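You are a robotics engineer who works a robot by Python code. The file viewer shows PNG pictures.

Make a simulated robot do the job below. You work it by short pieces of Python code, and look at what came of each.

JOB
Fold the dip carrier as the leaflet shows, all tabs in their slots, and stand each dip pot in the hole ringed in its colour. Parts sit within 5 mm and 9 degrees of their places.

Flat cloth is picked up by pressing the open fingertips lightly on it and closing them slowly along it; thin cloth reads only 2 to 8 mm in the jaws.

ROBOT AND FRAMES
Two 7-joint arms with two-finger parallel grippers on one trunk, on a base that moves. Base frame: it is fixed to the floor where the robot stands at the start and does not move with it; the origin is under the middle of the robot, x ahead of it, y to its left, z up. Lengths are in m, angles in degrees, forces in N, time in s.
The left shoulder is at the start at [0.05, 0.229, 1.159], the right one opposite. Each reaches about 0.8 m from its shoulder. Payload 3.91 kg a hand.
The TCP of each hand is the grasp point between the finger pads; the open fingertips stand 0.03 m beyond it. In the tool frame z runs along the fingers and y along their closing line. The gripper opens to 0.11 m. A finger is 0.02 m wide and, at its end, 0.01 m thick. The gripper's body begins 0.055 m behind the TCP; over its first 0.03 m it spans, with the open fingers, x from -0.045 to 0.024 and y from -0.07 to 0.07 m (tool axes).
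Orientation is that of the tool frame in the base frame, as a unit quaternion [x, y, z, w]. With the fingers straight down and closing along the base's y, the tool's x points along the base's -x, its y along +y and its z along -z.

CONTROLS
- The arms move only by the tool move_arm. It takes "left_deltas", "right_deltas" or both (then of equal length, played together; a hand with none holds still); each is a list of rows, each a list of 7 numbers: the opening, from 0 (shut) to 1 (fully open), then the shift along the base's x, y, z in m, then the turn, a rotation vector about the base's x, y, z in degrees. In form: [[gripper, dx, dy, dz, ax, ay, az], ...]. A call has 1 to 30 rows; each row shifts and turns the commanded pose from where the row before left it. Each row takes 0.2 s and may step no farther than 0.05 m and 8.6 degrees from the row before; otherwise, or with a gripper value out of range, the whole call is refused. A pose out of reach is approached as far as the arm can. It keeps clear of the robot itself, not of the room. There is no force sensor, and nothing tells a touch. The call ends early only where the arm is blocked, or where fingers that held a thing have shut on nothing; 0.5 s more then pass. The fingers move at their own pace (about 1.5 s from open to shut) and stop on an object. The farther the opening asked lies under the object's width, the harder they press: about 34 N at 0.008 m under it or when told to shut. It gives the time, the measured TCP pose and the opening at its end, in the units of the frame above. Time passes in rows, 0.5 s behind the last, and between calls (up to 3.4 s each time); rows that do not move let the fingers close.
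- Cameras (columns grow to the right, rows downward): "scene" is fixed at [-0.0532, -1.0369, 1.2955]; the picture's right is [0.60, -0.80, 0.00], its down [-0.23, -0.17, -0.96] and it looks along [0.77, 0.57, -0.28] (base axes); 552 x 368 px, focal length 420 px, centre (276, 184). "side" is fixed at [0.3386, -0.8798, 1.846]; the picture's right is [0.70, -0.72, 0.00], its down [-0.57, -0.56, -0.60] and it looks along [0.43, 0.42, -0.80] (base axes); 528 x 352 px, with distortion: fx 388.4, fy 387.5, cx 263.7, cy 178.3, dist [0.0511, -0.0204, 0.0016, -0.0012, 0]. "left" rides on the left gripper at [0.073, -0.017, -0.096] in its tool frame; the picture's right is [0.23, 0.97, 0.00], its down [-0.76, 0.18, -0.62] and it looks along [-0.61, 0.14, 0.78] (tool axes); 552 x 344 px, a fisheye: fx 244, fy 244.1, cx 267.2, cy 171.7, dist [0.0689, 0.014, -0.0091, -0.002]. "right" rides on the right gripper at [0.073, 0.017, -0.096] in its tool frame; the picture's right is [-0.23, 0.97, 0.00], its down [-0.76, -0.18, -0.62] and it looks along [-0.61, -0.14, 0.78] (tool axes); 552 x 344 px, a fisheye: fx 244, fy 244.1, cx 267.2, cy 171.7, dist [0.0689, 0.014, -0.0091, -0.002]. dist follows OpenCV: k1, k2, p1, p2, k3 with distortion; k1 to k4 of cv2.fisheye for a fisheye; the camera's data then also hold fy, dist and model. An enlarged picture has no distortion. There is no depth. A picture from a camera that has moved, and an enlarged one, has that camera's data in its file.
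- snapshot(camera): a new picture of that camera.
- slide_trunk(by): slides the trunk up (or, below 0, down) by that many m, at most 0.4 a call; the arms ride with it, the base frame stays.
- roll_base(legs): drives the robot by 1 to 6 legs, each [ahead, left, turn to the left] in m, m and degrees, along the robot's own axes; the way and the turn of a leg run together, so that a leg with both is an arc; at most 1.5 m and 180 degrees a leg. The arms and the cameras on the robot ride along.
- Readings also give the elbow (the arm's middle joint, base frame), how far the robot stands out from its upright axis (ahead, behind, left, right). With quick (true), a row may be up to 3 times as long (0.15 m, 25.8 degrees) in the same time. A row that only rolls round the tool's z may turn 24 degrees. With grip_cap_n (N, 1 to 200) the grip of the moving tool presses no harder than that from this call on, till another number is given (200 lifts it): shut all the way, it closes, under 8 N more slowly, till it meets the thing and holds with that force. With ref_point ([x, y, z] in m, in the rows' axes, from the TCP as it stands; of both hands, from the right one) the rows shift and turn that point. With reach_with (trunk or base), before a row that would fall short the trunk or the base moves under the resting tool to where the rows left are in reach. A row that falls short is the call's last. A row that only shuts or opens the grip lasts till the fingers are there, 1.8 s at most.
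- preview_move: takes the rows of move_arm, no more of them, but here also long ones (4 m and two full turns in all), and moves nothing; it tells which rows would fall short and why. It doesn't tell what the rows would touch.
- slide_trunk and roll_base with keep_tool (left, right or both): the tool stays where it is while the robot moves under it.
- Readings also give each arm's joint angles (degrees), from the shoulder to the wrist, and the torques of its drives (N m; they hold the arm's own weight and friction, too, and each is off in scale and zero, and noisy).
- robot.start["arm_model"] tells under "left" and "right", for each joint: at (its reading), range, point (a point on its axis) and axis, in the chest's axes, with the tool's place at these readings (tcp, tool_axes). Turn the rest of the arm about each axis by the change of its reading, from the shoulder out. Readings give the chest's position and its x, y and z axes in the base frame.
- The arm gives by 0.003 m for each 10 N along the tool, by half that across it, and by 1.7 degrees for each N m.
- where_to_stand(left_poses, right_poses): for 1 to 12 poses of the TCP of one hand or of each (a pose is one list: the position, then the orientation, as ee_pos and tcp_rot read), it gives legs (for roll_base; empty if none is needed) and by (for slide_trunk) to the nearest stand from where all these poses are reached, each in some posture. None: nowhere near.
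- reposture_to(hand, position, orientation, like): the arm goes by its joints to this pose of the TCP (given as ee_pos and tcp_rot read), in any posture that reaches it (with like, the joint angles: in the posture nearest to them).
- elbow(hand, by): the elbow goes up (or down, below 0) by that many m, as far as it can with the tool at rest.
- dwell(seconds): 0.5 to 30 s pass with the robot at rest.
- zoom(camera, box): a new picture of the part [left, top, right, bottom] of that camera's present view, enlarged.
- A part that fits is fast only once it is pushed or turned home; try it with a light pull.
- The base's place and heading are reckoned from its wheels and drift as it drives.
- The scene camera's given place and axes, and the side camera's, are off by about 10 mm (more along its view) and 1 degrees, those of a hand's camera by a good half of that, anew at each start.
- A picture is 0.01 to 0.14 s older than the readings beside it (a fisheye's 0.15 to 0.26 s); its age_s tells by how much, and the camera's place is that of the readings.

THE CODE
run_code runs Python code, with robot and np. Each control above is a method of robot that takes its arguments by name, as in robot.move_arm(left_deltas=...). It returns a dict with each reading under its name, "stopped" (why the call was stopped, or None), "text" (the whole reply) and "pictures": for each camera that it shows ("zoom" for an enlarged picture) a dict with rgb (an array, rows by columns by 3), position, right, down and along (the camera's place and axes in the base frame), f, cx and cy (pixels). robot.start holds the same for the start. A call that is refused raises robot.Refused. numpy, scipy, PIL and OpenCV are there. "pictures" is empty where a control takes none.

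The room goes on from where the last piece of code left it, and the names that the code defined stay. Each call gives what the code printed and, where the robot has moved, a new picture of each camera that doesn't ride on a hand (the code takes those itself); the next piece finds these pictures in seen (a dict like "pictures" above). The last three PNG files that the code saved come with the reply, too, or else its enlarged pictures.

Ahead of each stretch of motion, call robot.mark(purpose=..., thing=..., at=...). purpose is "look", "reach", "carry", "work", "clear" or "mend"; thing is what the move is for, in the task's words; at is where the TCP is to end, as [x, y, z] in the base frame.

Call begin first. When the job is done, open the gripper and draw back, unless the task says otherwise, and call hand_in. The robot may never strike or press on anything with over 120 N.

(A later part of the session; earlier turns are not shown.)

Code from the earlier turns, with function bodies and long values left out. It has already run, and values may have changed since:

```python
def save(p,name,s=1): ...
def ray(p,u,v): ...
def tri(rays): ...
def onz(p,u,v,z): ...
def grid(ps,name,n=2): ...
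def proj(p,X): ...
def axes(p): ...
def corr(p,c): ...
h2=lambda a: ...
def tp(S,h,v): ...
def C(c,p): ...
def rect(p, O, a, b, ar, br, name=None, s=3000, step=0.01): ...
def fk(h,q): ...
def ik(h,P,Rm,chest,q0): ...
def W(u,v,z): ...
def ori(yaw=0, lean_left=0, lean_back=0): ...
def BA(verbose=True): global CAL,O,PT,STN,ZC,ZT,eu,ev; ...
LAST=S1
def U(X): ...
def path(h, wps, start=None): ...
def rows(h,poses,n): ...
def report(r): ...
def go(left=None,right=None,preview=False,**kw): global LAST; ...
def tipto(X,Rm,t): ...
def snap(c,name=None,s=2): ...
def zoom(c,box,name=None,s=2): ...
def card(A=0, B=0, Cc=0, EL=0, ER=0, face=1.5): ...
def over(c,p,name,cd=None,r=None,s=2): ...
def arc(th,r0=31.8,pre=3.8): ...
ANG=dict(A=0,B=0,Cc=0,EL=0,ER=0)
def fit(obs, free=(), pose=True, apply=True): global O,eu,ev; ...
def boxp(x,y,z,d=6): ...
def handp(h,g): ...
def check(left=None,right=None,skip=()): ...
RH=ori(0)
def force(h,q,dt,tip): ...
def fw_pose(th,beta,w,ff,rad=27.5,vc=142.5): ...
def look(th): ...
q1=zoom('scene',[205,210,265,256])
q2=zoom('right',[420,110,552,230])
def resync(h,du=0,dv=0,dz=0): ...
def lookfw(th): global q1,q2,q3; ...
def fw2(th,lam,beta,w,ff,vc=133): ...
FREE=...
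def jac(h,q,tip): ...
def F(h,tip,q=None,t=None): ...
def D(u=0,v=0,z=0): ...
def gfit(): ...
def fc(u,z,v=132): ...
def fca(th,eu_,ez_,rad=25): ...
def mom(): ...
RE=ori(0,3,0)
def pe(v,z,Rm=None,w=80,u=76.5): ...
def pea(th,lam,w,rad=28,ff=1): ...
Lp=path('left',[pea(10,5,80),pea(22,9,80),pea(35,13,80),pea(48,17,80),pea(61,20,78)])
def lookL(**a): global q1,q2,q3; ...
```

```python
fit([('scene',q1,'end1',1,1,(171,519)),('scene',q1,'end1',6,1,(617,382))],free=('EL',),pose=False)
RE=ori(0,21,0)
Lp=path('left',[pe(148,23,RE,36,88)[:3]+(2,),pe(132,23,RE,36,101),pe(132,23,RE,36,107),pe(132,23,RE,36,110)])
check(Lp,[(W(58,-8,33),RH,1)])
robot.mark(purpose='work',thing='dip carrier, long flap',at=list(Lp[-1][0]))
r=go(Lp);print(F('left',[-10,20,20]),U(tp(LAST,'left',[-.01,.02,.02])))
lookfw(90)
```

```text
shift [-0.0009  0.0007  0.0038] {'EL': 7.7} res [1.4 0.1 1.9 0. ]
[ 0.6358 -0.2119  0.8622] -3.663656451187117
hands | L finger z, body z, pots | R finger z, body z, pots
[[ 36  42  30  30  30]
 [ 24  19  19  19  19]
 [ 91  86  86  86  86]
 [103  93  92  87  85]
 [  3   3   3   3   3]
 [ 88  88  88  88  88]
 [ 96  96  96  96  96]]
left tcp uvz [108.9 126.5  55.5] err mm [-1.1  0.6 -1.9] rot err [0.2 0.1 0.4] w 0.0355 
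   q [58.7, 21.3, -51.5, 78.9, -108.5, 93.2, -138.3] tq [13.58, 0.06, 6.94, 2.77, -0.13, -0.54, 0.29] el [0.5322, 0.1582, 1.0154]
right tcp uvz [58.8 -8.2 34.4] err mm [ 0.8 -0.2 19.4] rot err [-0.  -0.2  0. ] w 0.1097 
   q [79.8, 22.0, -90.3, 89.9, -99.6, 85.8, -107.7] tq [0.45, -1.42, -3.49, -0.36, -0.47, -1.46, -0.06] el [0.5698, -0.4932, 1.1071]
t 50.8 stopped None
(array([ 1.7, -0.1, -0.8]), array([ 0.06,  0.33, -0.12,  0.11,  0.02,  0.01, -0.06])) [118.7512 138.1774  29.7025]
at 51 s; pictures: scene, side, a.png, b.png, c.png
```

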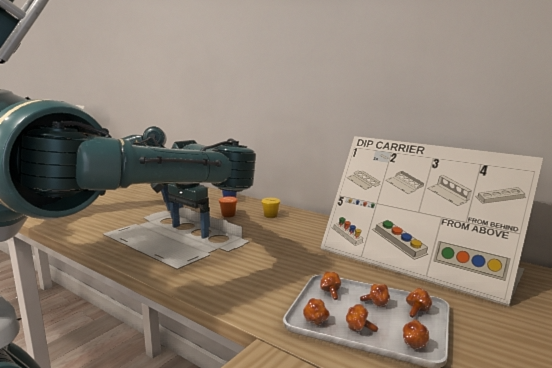

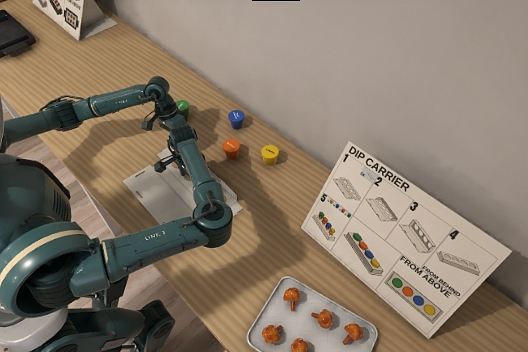

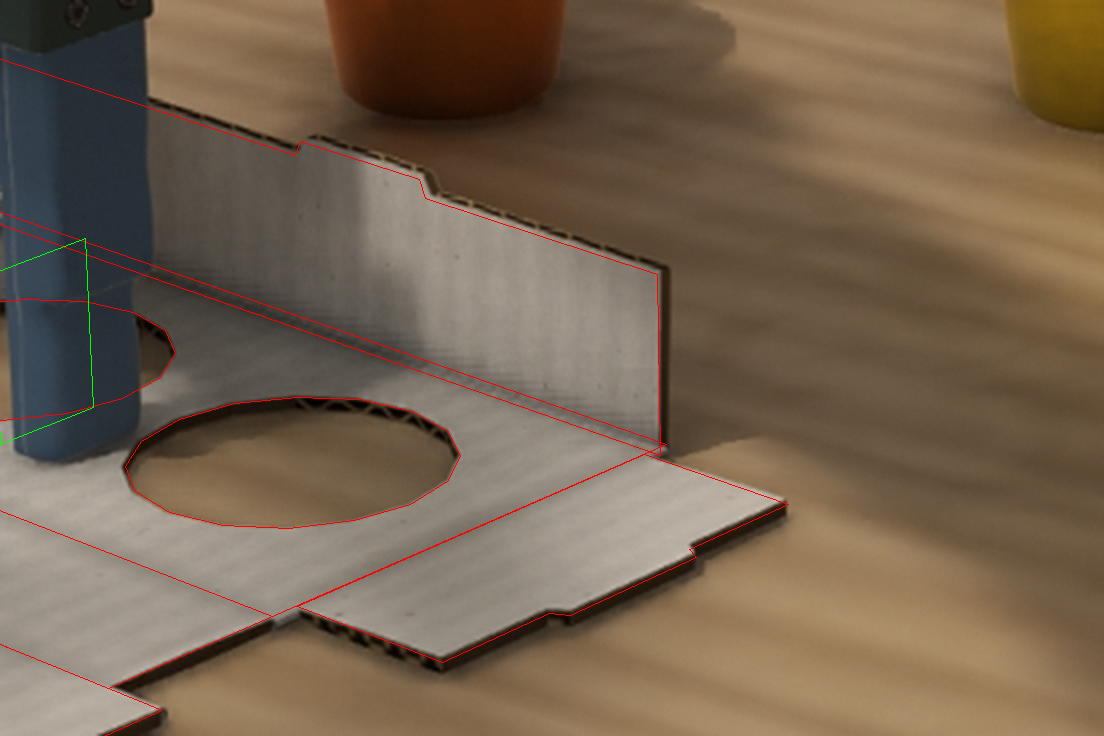

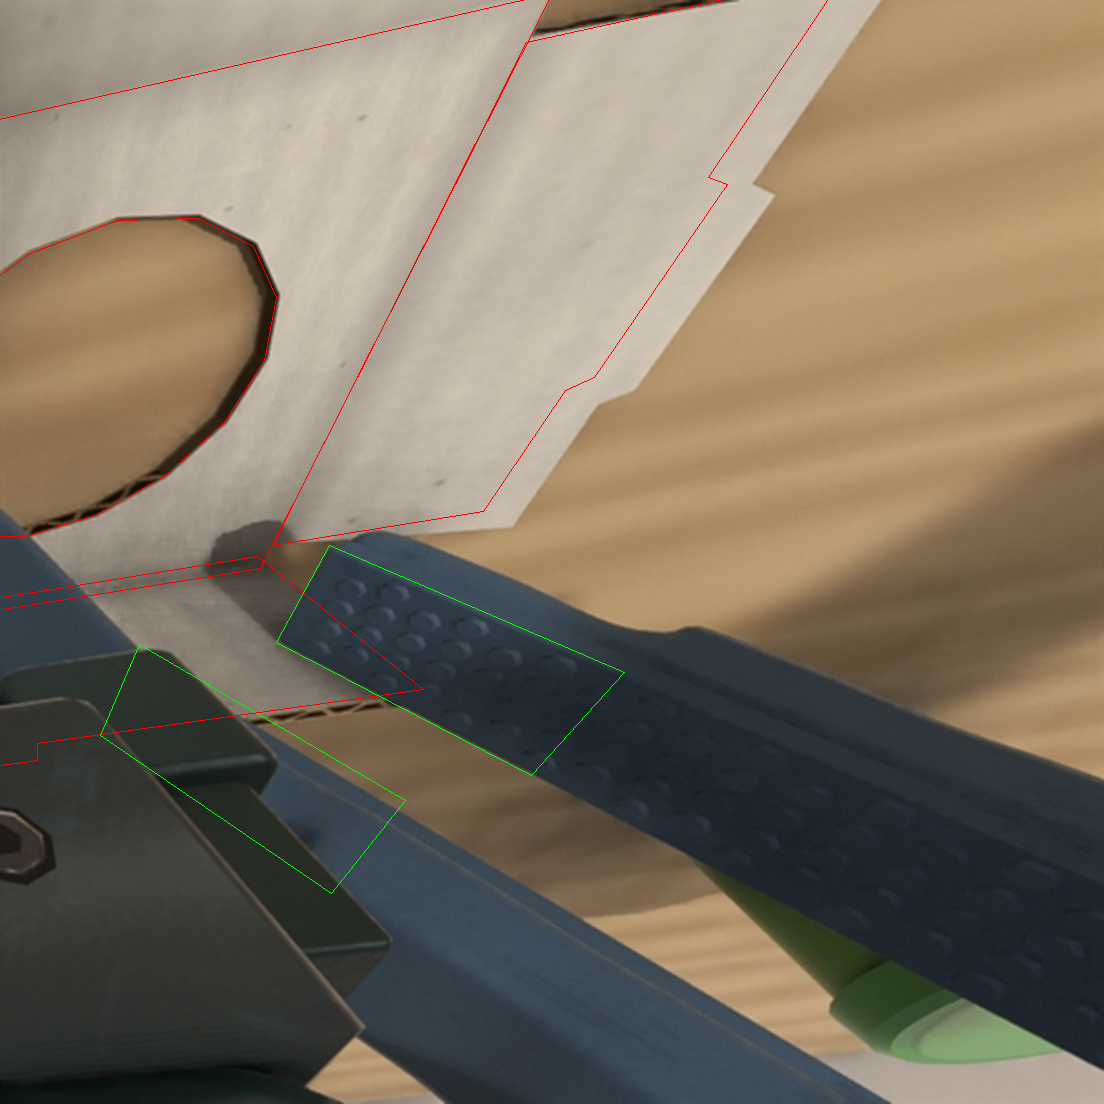

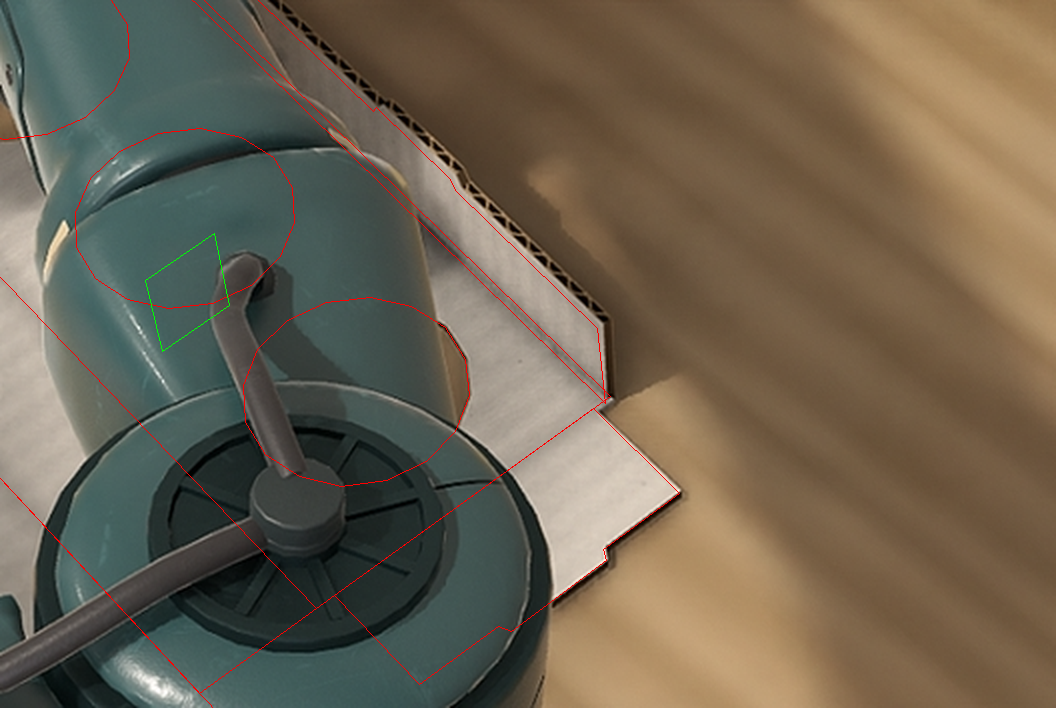

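```python
r=go(path('left',[pe(137,24,RE,36,100)[:3]+(2,)]))
lookfw(90)
```

```text
left tcp uvz [101.  131.4  58.5] err mm [1.  0.5 0.1] rot err [ 0.1 -0.   0.3] w 0.0355 
   q [57.9, 23.0, -51.2, 82.1, -108.2, 93.5, -137.1] tq [12.94, 0.53, 7.13, 3.29, 0.25, -0.17, 0.32] el [0.5265, 0.1666, 1.0119]
right tcp uvz [58.8 -8.2 34.4] err mm [ 0.8 -0.2 19.4] rot err [-0.  -0.2  0. ] w 0.1097 
   q [79.8, 22.0, -90.3, 90.0, -99.6, 85.9, -107.7] tq [0.35, -1.83, -3.33, -0.8, -0.62, -1.42, 0.04] el [0.5698, -0.4932, 1.1071]
t 51.7 stopped None
at 52 s; pictures: scene, side, a.png, b.png, c.png
```

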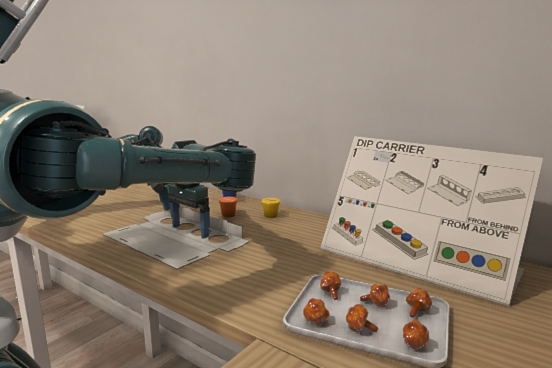

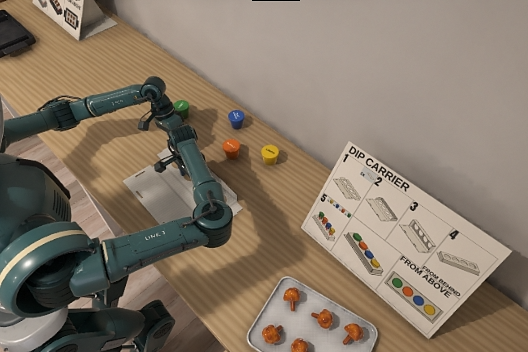

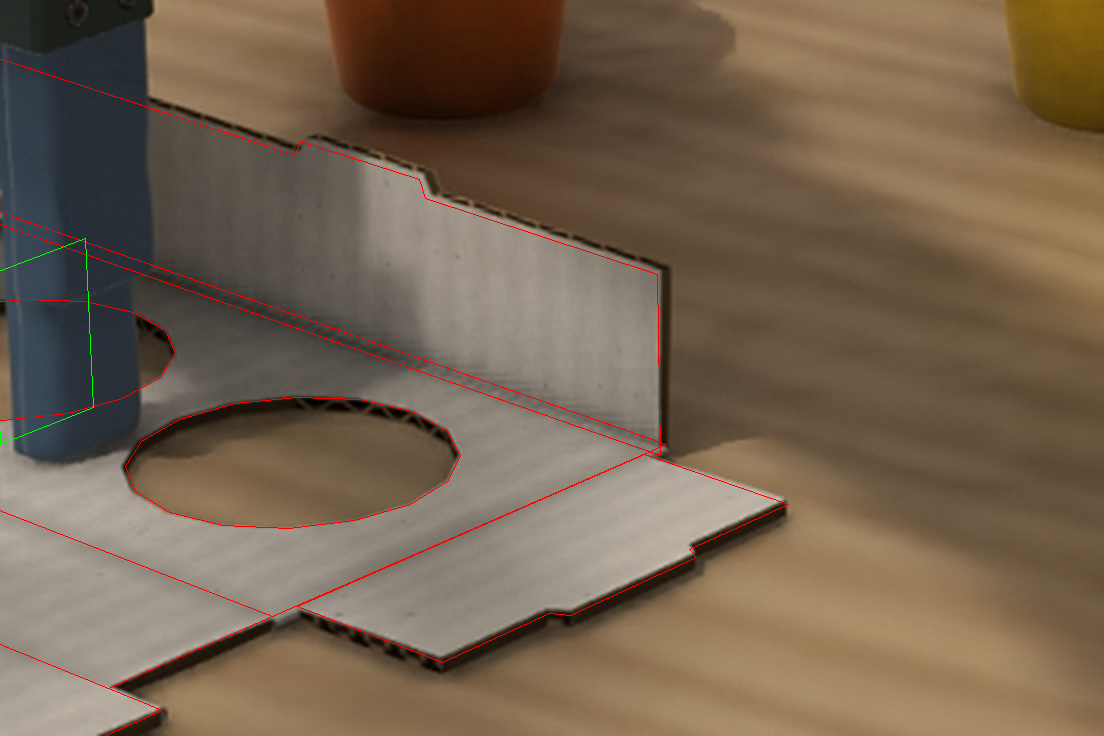

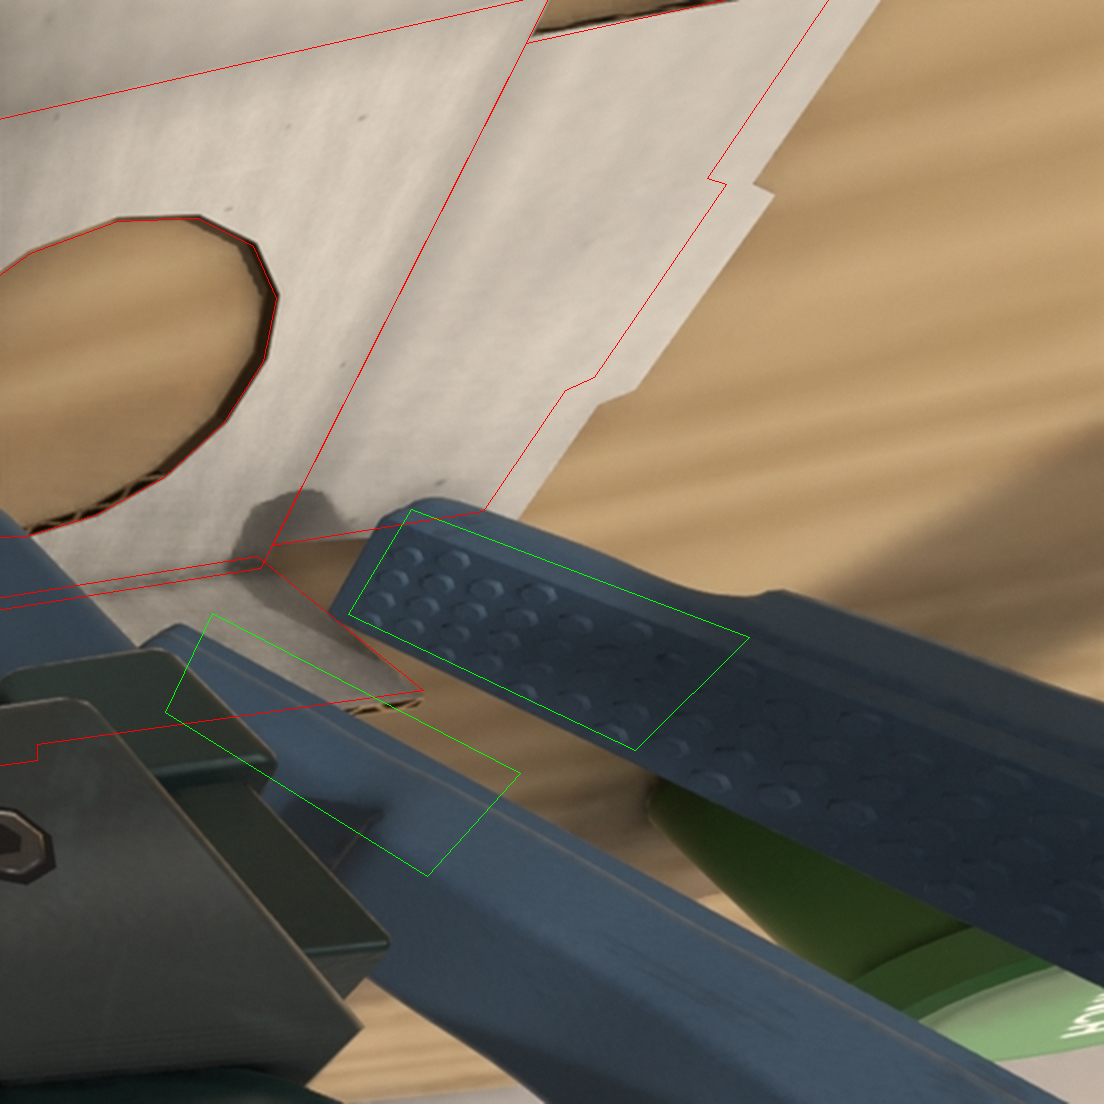

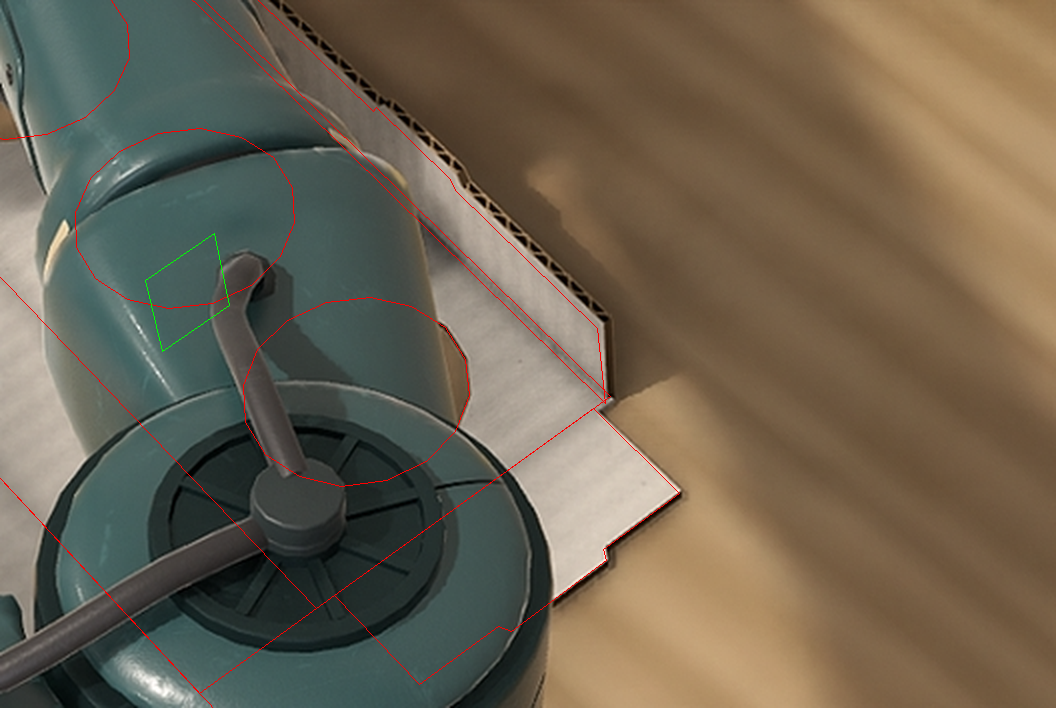

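```python
fit([('scene',q1,'front',1,1,(662,270)),('side',q3,'front',1,1,(605,323))],free=('Cc',),pose=False)
Lp=path('left',[pe(160,22,RE,36,86),pe(182,14,RE,36,77),pe(186,5,RE,36),pe(185,1.5,RE,36),pe(180,1.8,RE,36),pe(176,2.2,RE,36),pe(171.5,3.5,RE,36)])
robot.mark(purpose='mend',thing='dip carrier, left end flap',at=list(Lp[-1][0]))
r=go(Lp);print(F('left',[0,18,30]),U(tp(LAST,'left',[0,.018,.03])))
lookL(EL=15)
over('left',zoom('left',[220,70,360,190]),'c.png',card(Cc=88,EL=15),LAST)
```

```text
shift [0.     0.0002 0.0005] {'Cc': 87.0} res [ 1.1  0.6 -0.8  0.5]
[ 0.6358 -0.2119  0.8622] -3.6631262610569255
left tcp uvz [ 77.8 172.1  39.4] err mm [1.3 6.7 1.5] rot err [ 1.2 -0.   0.6] w 0.0369 
   q [52.6, 29.7, -49.1, 88.5, -108.4, 93.5, -138.5] tq [10.31, -5.01, 5.17, 4.58, 1.24, -1.68, 0.26] el [0.5002, 0.2021, 1.0013]
right tcp uvz [58.8 -8.2 34.4] err mm [ 0.8 -0.2 19.4] rot err [-0.  -0.2  0. ] w 0.1097 
   q [79.7, 22.1, -90.4, 89.9, -99.7, 85.7, -107.8] tq [0.08, -1.85, -2.96, -0.09, -0.35, -1.74, -0.03] el [0.5677, -0.4966, 1.11]
t 53.4 stopped None
(array([  1.4, -10.1,  -5.5]), array([-0.11,  1.19, -0.  , -0.43,  0.06, -0.04, -0.02])) [ 77.6916 178.8695   5.0844]
at 53 s; pictures: scene, side, a.png, b.png, c.png
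```

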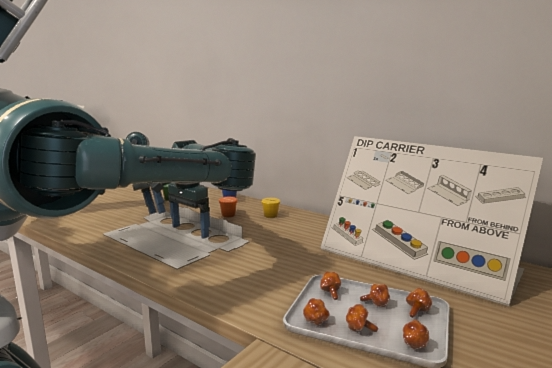

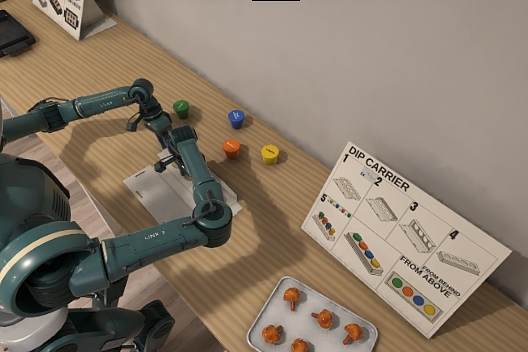

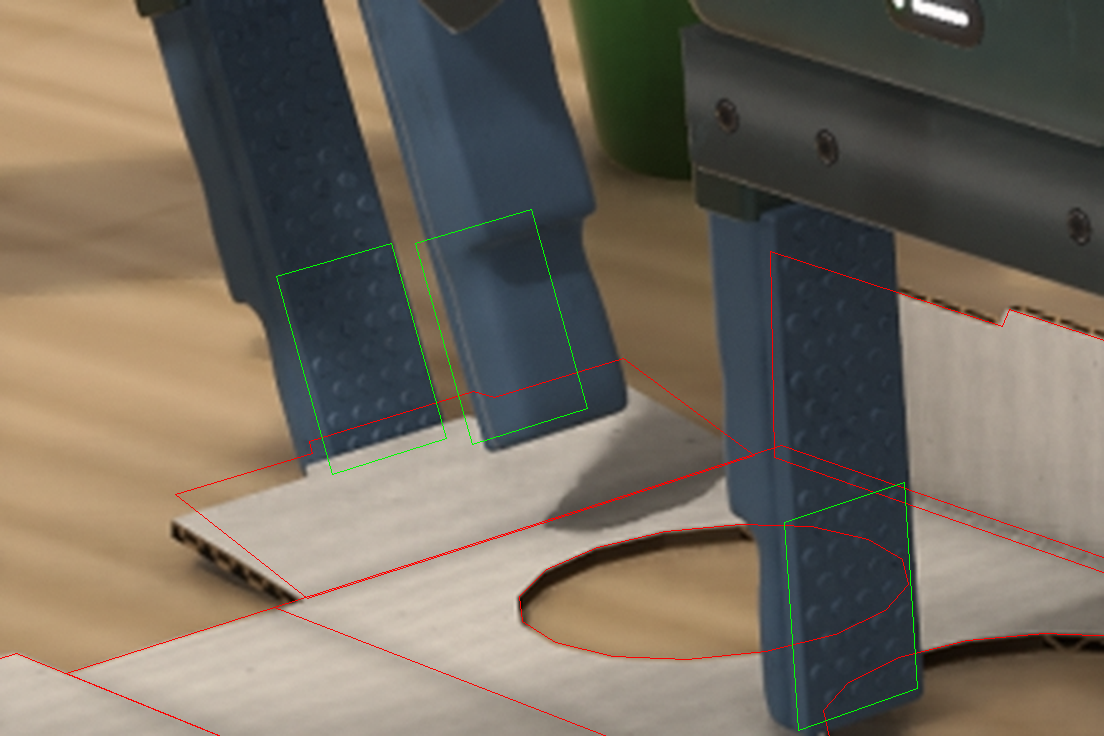

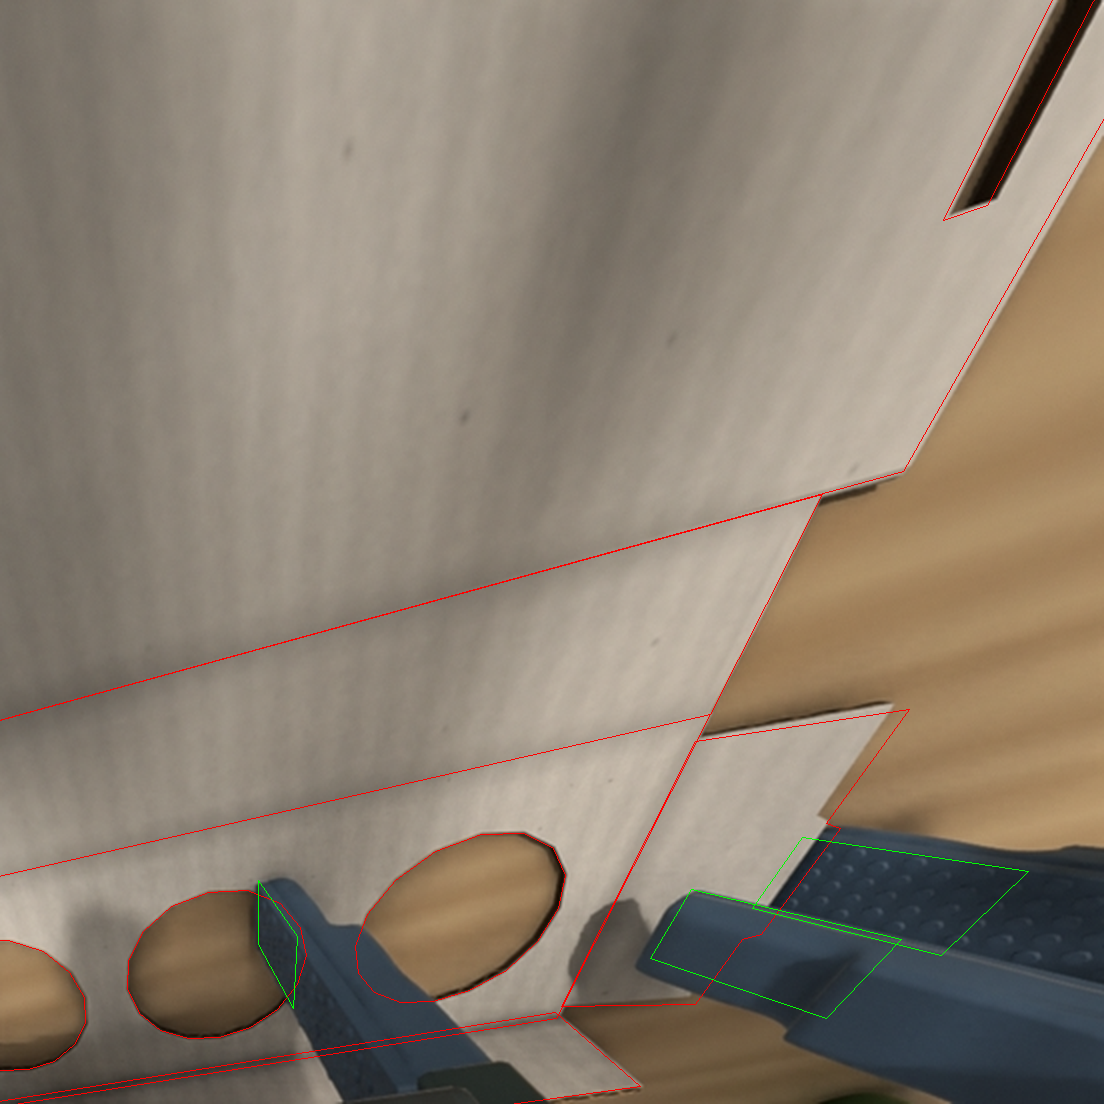

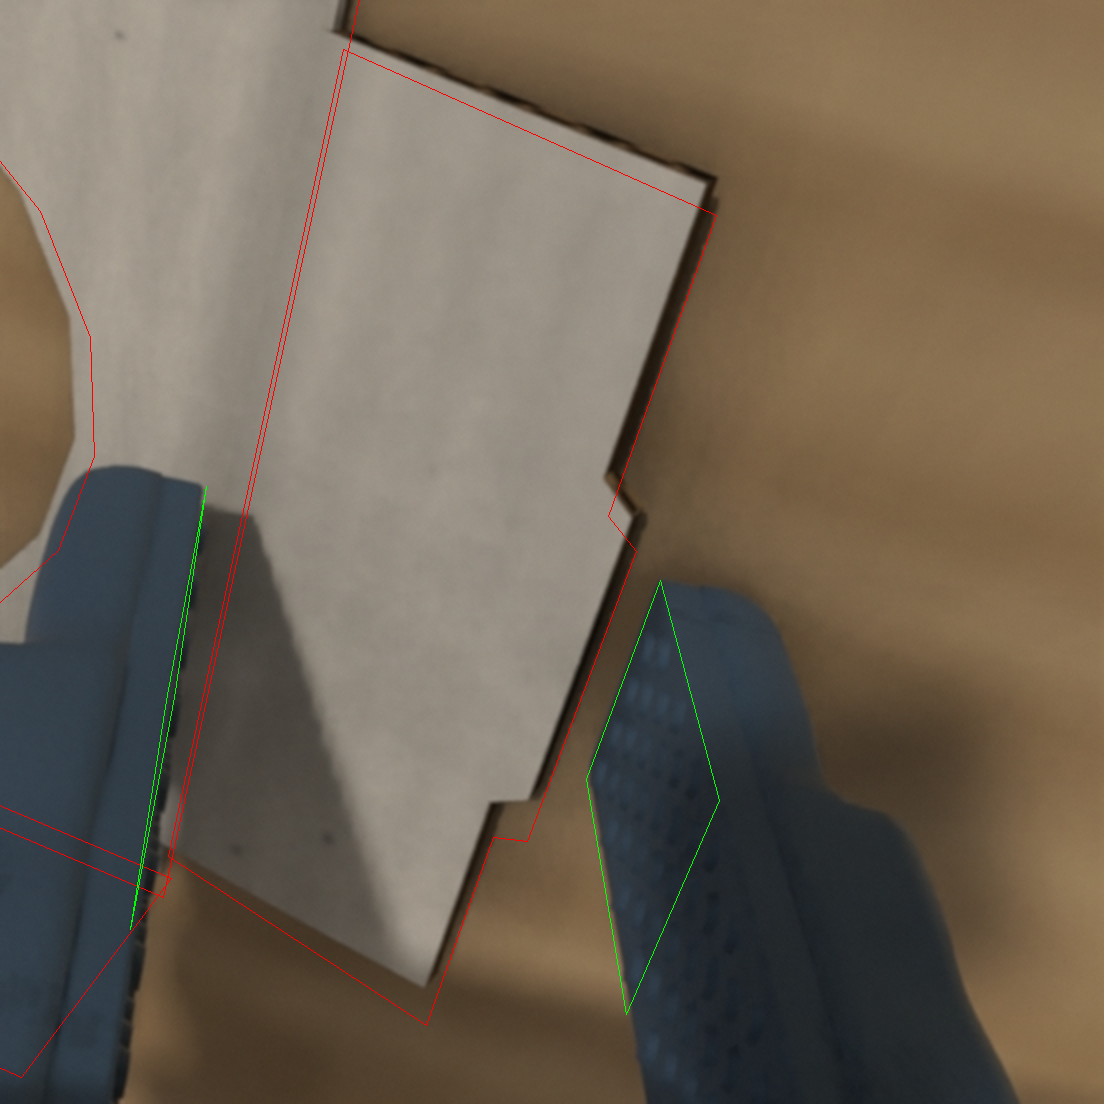

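```python
over('left',zoom('left',[250,100,340,180]),'c.png',card(**ANG),LAST)
over('scene',zoom('scene',[135,192,189,228]),'a.png',card(**ANG),LAST)
```

```text
at 53 s; pictures: c.png, a.png
```

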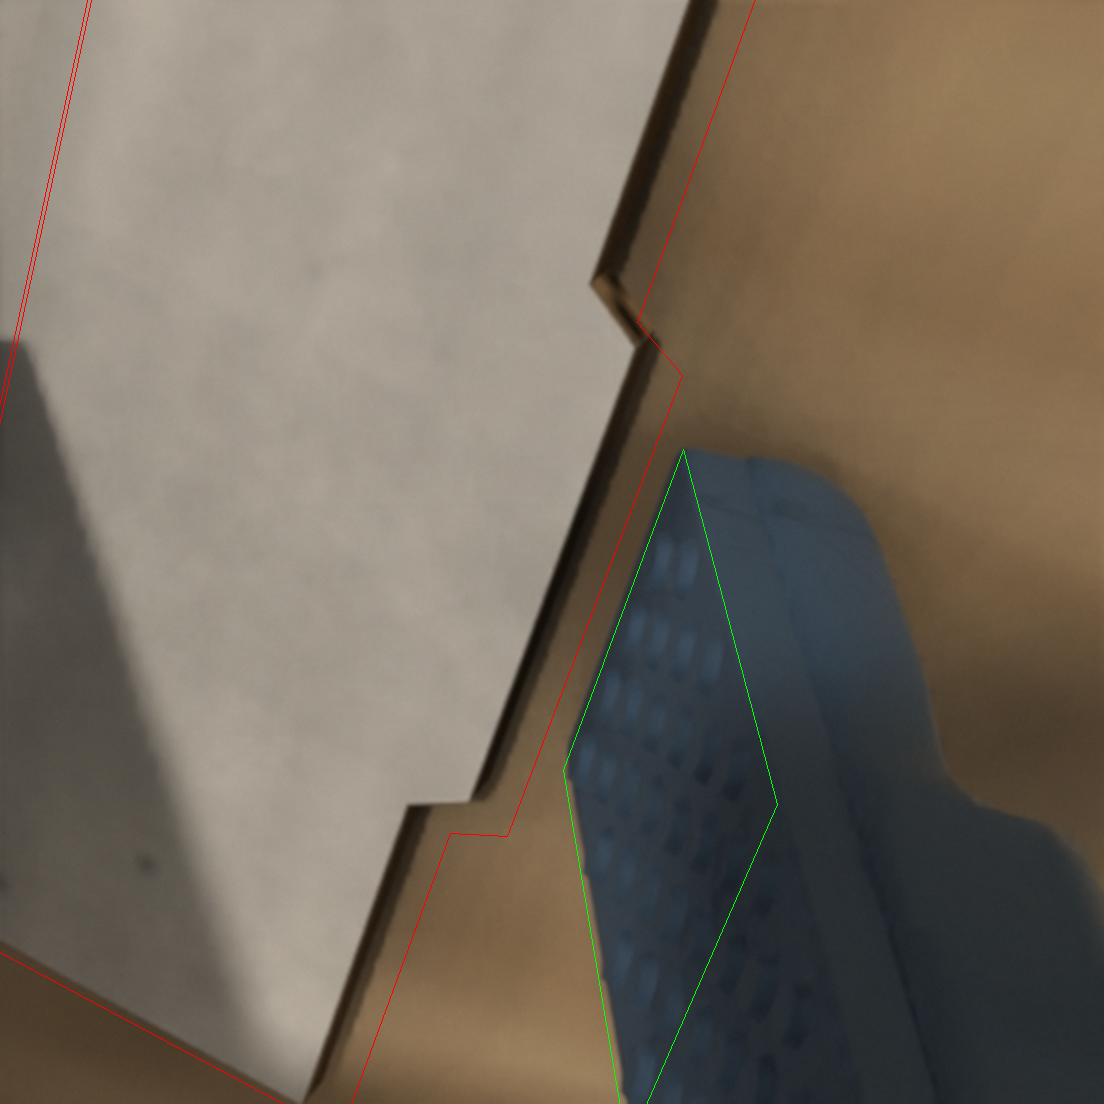

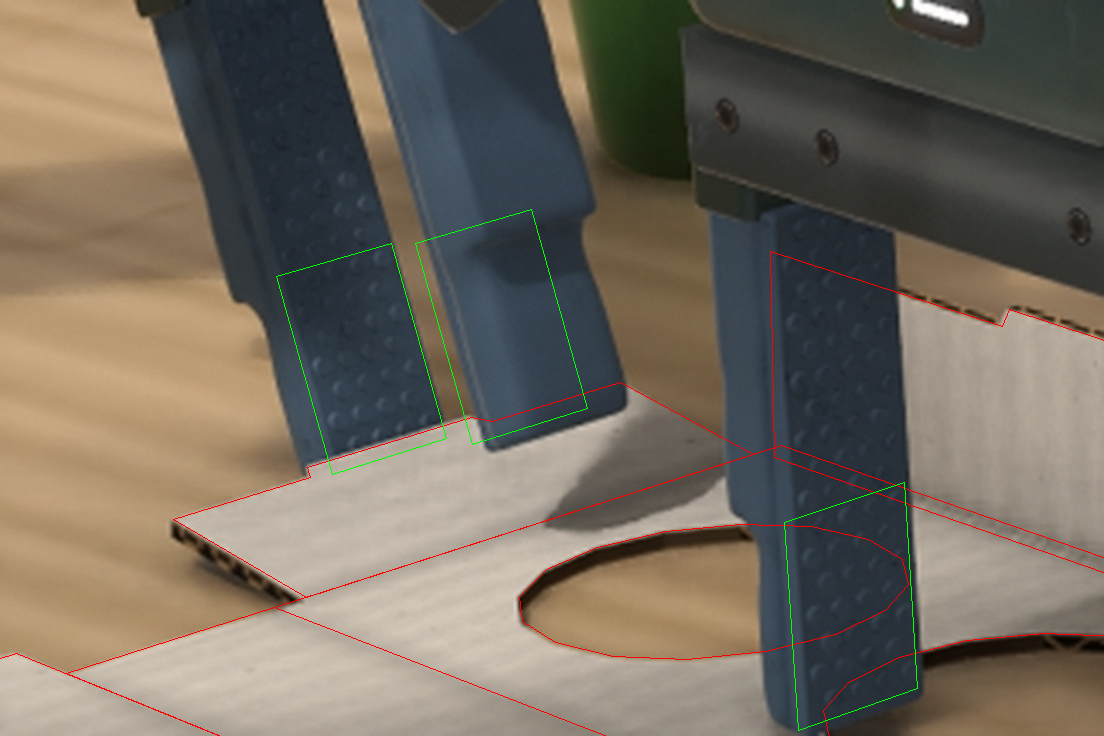

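```python
R9=ori(0,9,0)
Lp=path('left',[pe(180,3.5,ori(0,15,0),36),pe(180,1.3,R9,36),pe(175,1.5,R9,36),pe(170.5,3,R9,36),pea(14,12,36,26),pea(25,17,36,26),pea(37,22,36,26),pea(50,25,36,26),pea(65,25,36,26)])
robot.mark(purpose='work',thing='dip carrier, left end flap',at=list(Lp[-1][0]))
r=go(Lp);print(F('left',[0,18,30]),U(tp(LAST,'left',[0,.018,.03])))
lookL(EL=60)
```

```text
left tcp uvz [ 78.5 154.2  58. ] err mm [ 2.   2.9 -1.2] rot err [0.6 0.3 0.3] w 0.036 
   q [52.9, 28.2, -46.8, 88.9, -105.5, 93.5, -137.6] tq [12.71, -0.02, 7.31, 3.24, 0.48, -0.63, 0.27] el [0.51, 0.1874, 1.0014]
right tcp uvz [58.8 -8.2 34.4] err mm [ 0.8 -0.2 19.4] rot err [-0.  -0.2  0. ] w 0.1097 
   q [79.7, 22.0, -90.4, 89.9, -99.6, 85.8, -107.7] tq [0.76, -1.17, -3.53, -0.75, -0.5, -1.42, 0.01] el [0.5716, -0.4974, 1.1064]
t 55.5 stopped None
(array([ 0.1, -1.8,  0.9]), array([ 0.23,  0.12, -0.25,  0.4 , -0.01, -0.  , -0.01])) [ 78.3194 158.2226  23.2548]
at 55 s; pictures: scene, side, a.png, b.png, c.png
```

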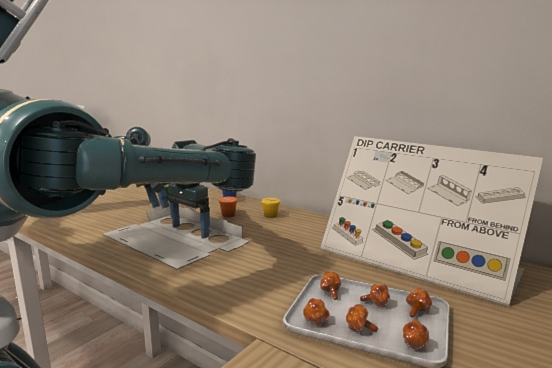

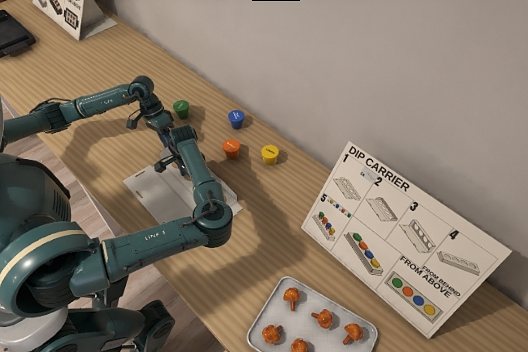

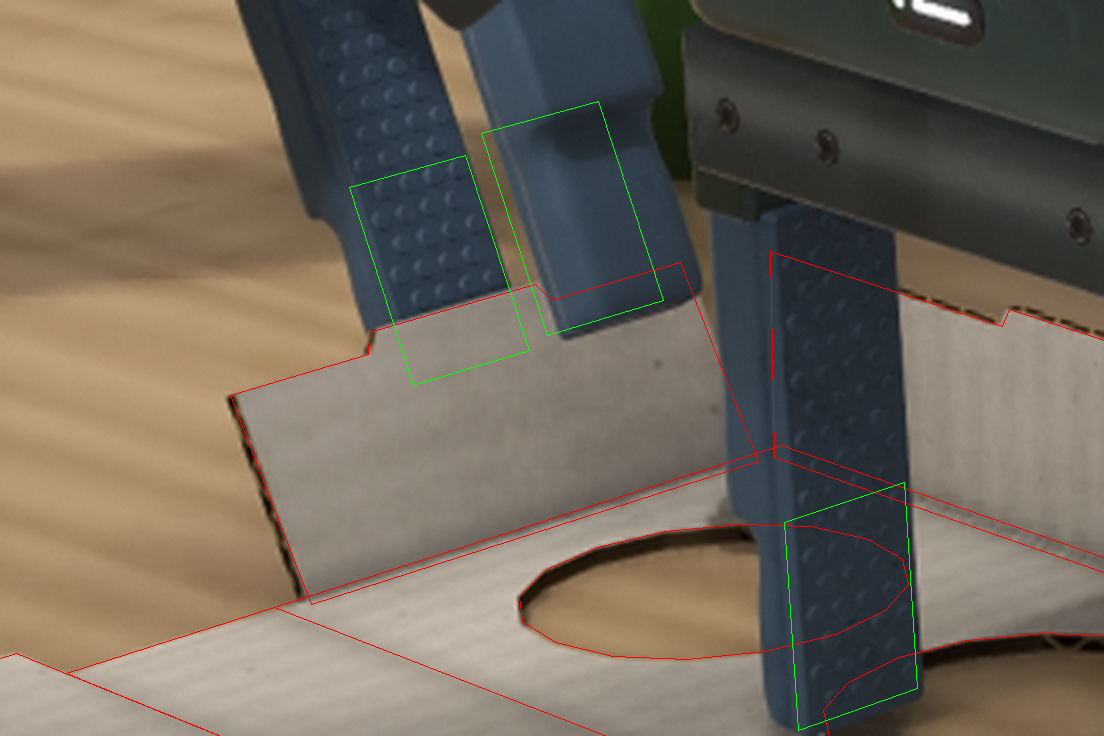

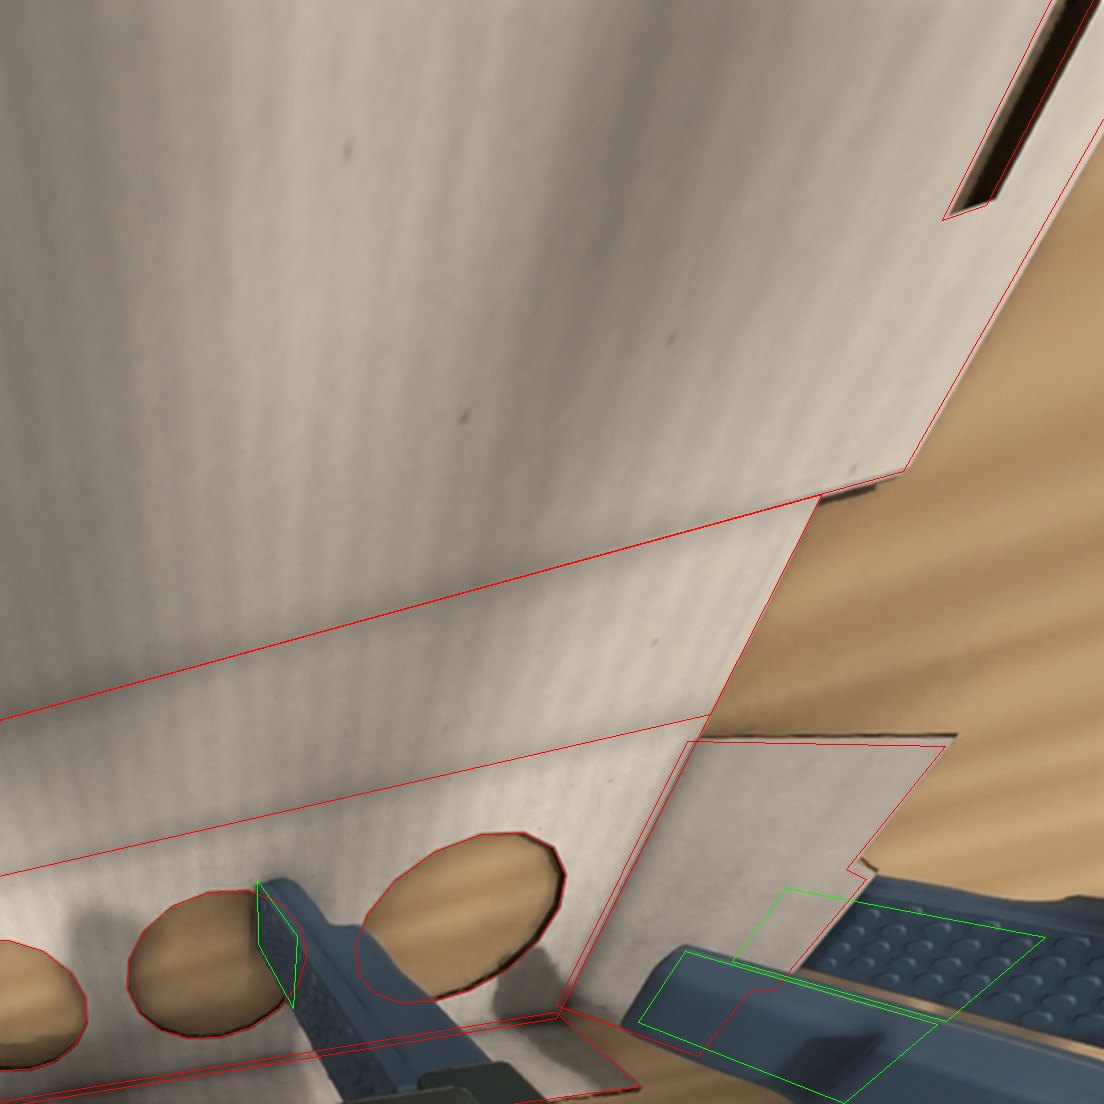

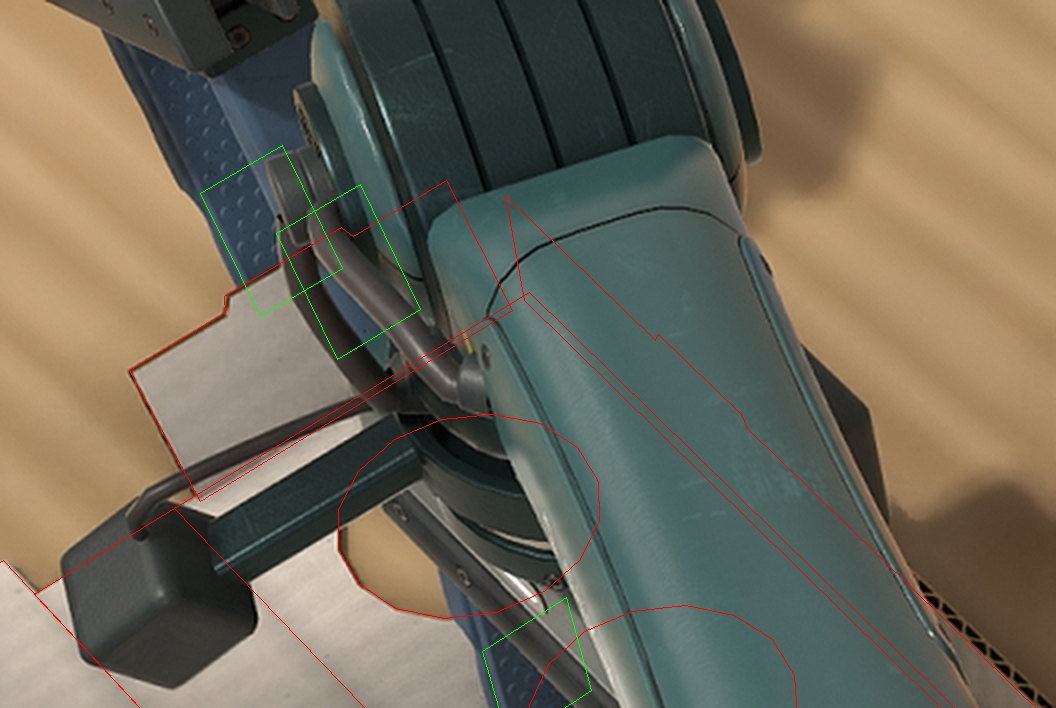

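```python
R25=ori(0,25,0)
Lp=path('left',[pea(88,25,36,27),pea(112,25,36,28),pea(136,25,36,28),pe(117,13,R25,36),pe(115.5,2.5,R25,36)])
check(Lp,[(W(58,-8,33),RH,1)])
r=go(Lp);print(F('left',[0,26,30]),U(tp(LAST,'left',[0,.018,.03])))
over('scene',zoom('scene',[135,192,189,228]),'d.png',card(Cc=87,EL=172),LAST)
robot.dwell(seconds=3.5)
Lp=path('left',[pea(140,25,36,28),pea(112,23,36,27),pea(88,19,36,27),pe(156,26,ori(0,15,0),36)])
r=go(Lp)
an=dict(ANG,EL=90)
q1=zoom('scene',[135,192,189,228]);over('scene',q1,'a.png',card(**an),LAST)
q3=zoom('side',[150,130,216,174]);over('side',q3,'c.png',card(**an),LAST)
```

```text
hands | L finger z, body z, pots | R finger z, body z, pots
[[ 39  28  18  11  10]
 [ 24  23  16   9  -2]
 [ 86  85  78  71  60]
 [102 107 110 112 110]
 [  3   3   3   3   3]
 [ 88  88  88  88  88]
 [ 96  96  96  96  96]]
left tcp uvz [ 77.2 114.3  44.1] err mm [0.7 2.5 6.8] rot err [ 0.6 -0.2  0.3] w 0.0355 
   q [52.8, 23.8, -50.0, 87.5, -108.6, 90.7, -134.9] tq [7.25, -1.76, 2.95, 1.16, -0.07, -0.48, 0.31] el [0.5149, 0.1719, 0.9971]
right tcp uvz [58.8 -8.2 34.4] err mm [ 0.8 -0.2 19.4] rot err [-0.  -0.3 -0.1] w 0.1097 
   q [79.7, 22.0, -90.4, 89.9, -99.8, 85.7, -107.8] tq [0.59, -2.01, -3.3, -0.2, -0.26, -1.34, 0.01] el [0.5716, -0.4974, 1.1064]
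t 56.9 stopped None
(array([  1.1,  -4.2, -13.2]), array([-0.34,  1.18,  0.02,  0.37,  0.05, -0.02, -0.07])) [ 77.2511 118.3645   9.3553]
left tcp uvz [ 77.8 148.4  58.1] err mm [ 1.3  2.  -1.5] rot err [ 0.4 -0.1  0.3] w 0.0356 
   q [57.6, 26.0, -53.0, 88.9, -110.3, 97.6, -133.0] tq [13.35, 0.57, 7.3, 2.54, 0.0, -0.17, 0.3] el [0.5237, 0.1822, 1.0171]
right tcp uvz [58.8 -8.2 34.4] err mm [ 0.8 -0.2 19.4] rot err [-0.  -0.3  0. ] w 0.1097 
   q [79.7, 22.0, -90.4, 89.9, -99.6, 85.8, -107.7] tq [0.37, -1.41, -3.37, -0.99, -0.58, -1.49, -0.03] el [0.5716, -0.4974, 1.1064]
t 61.6 stopped None
at 62 s; pictures: scene, side, d.png, a.png, c.png
```

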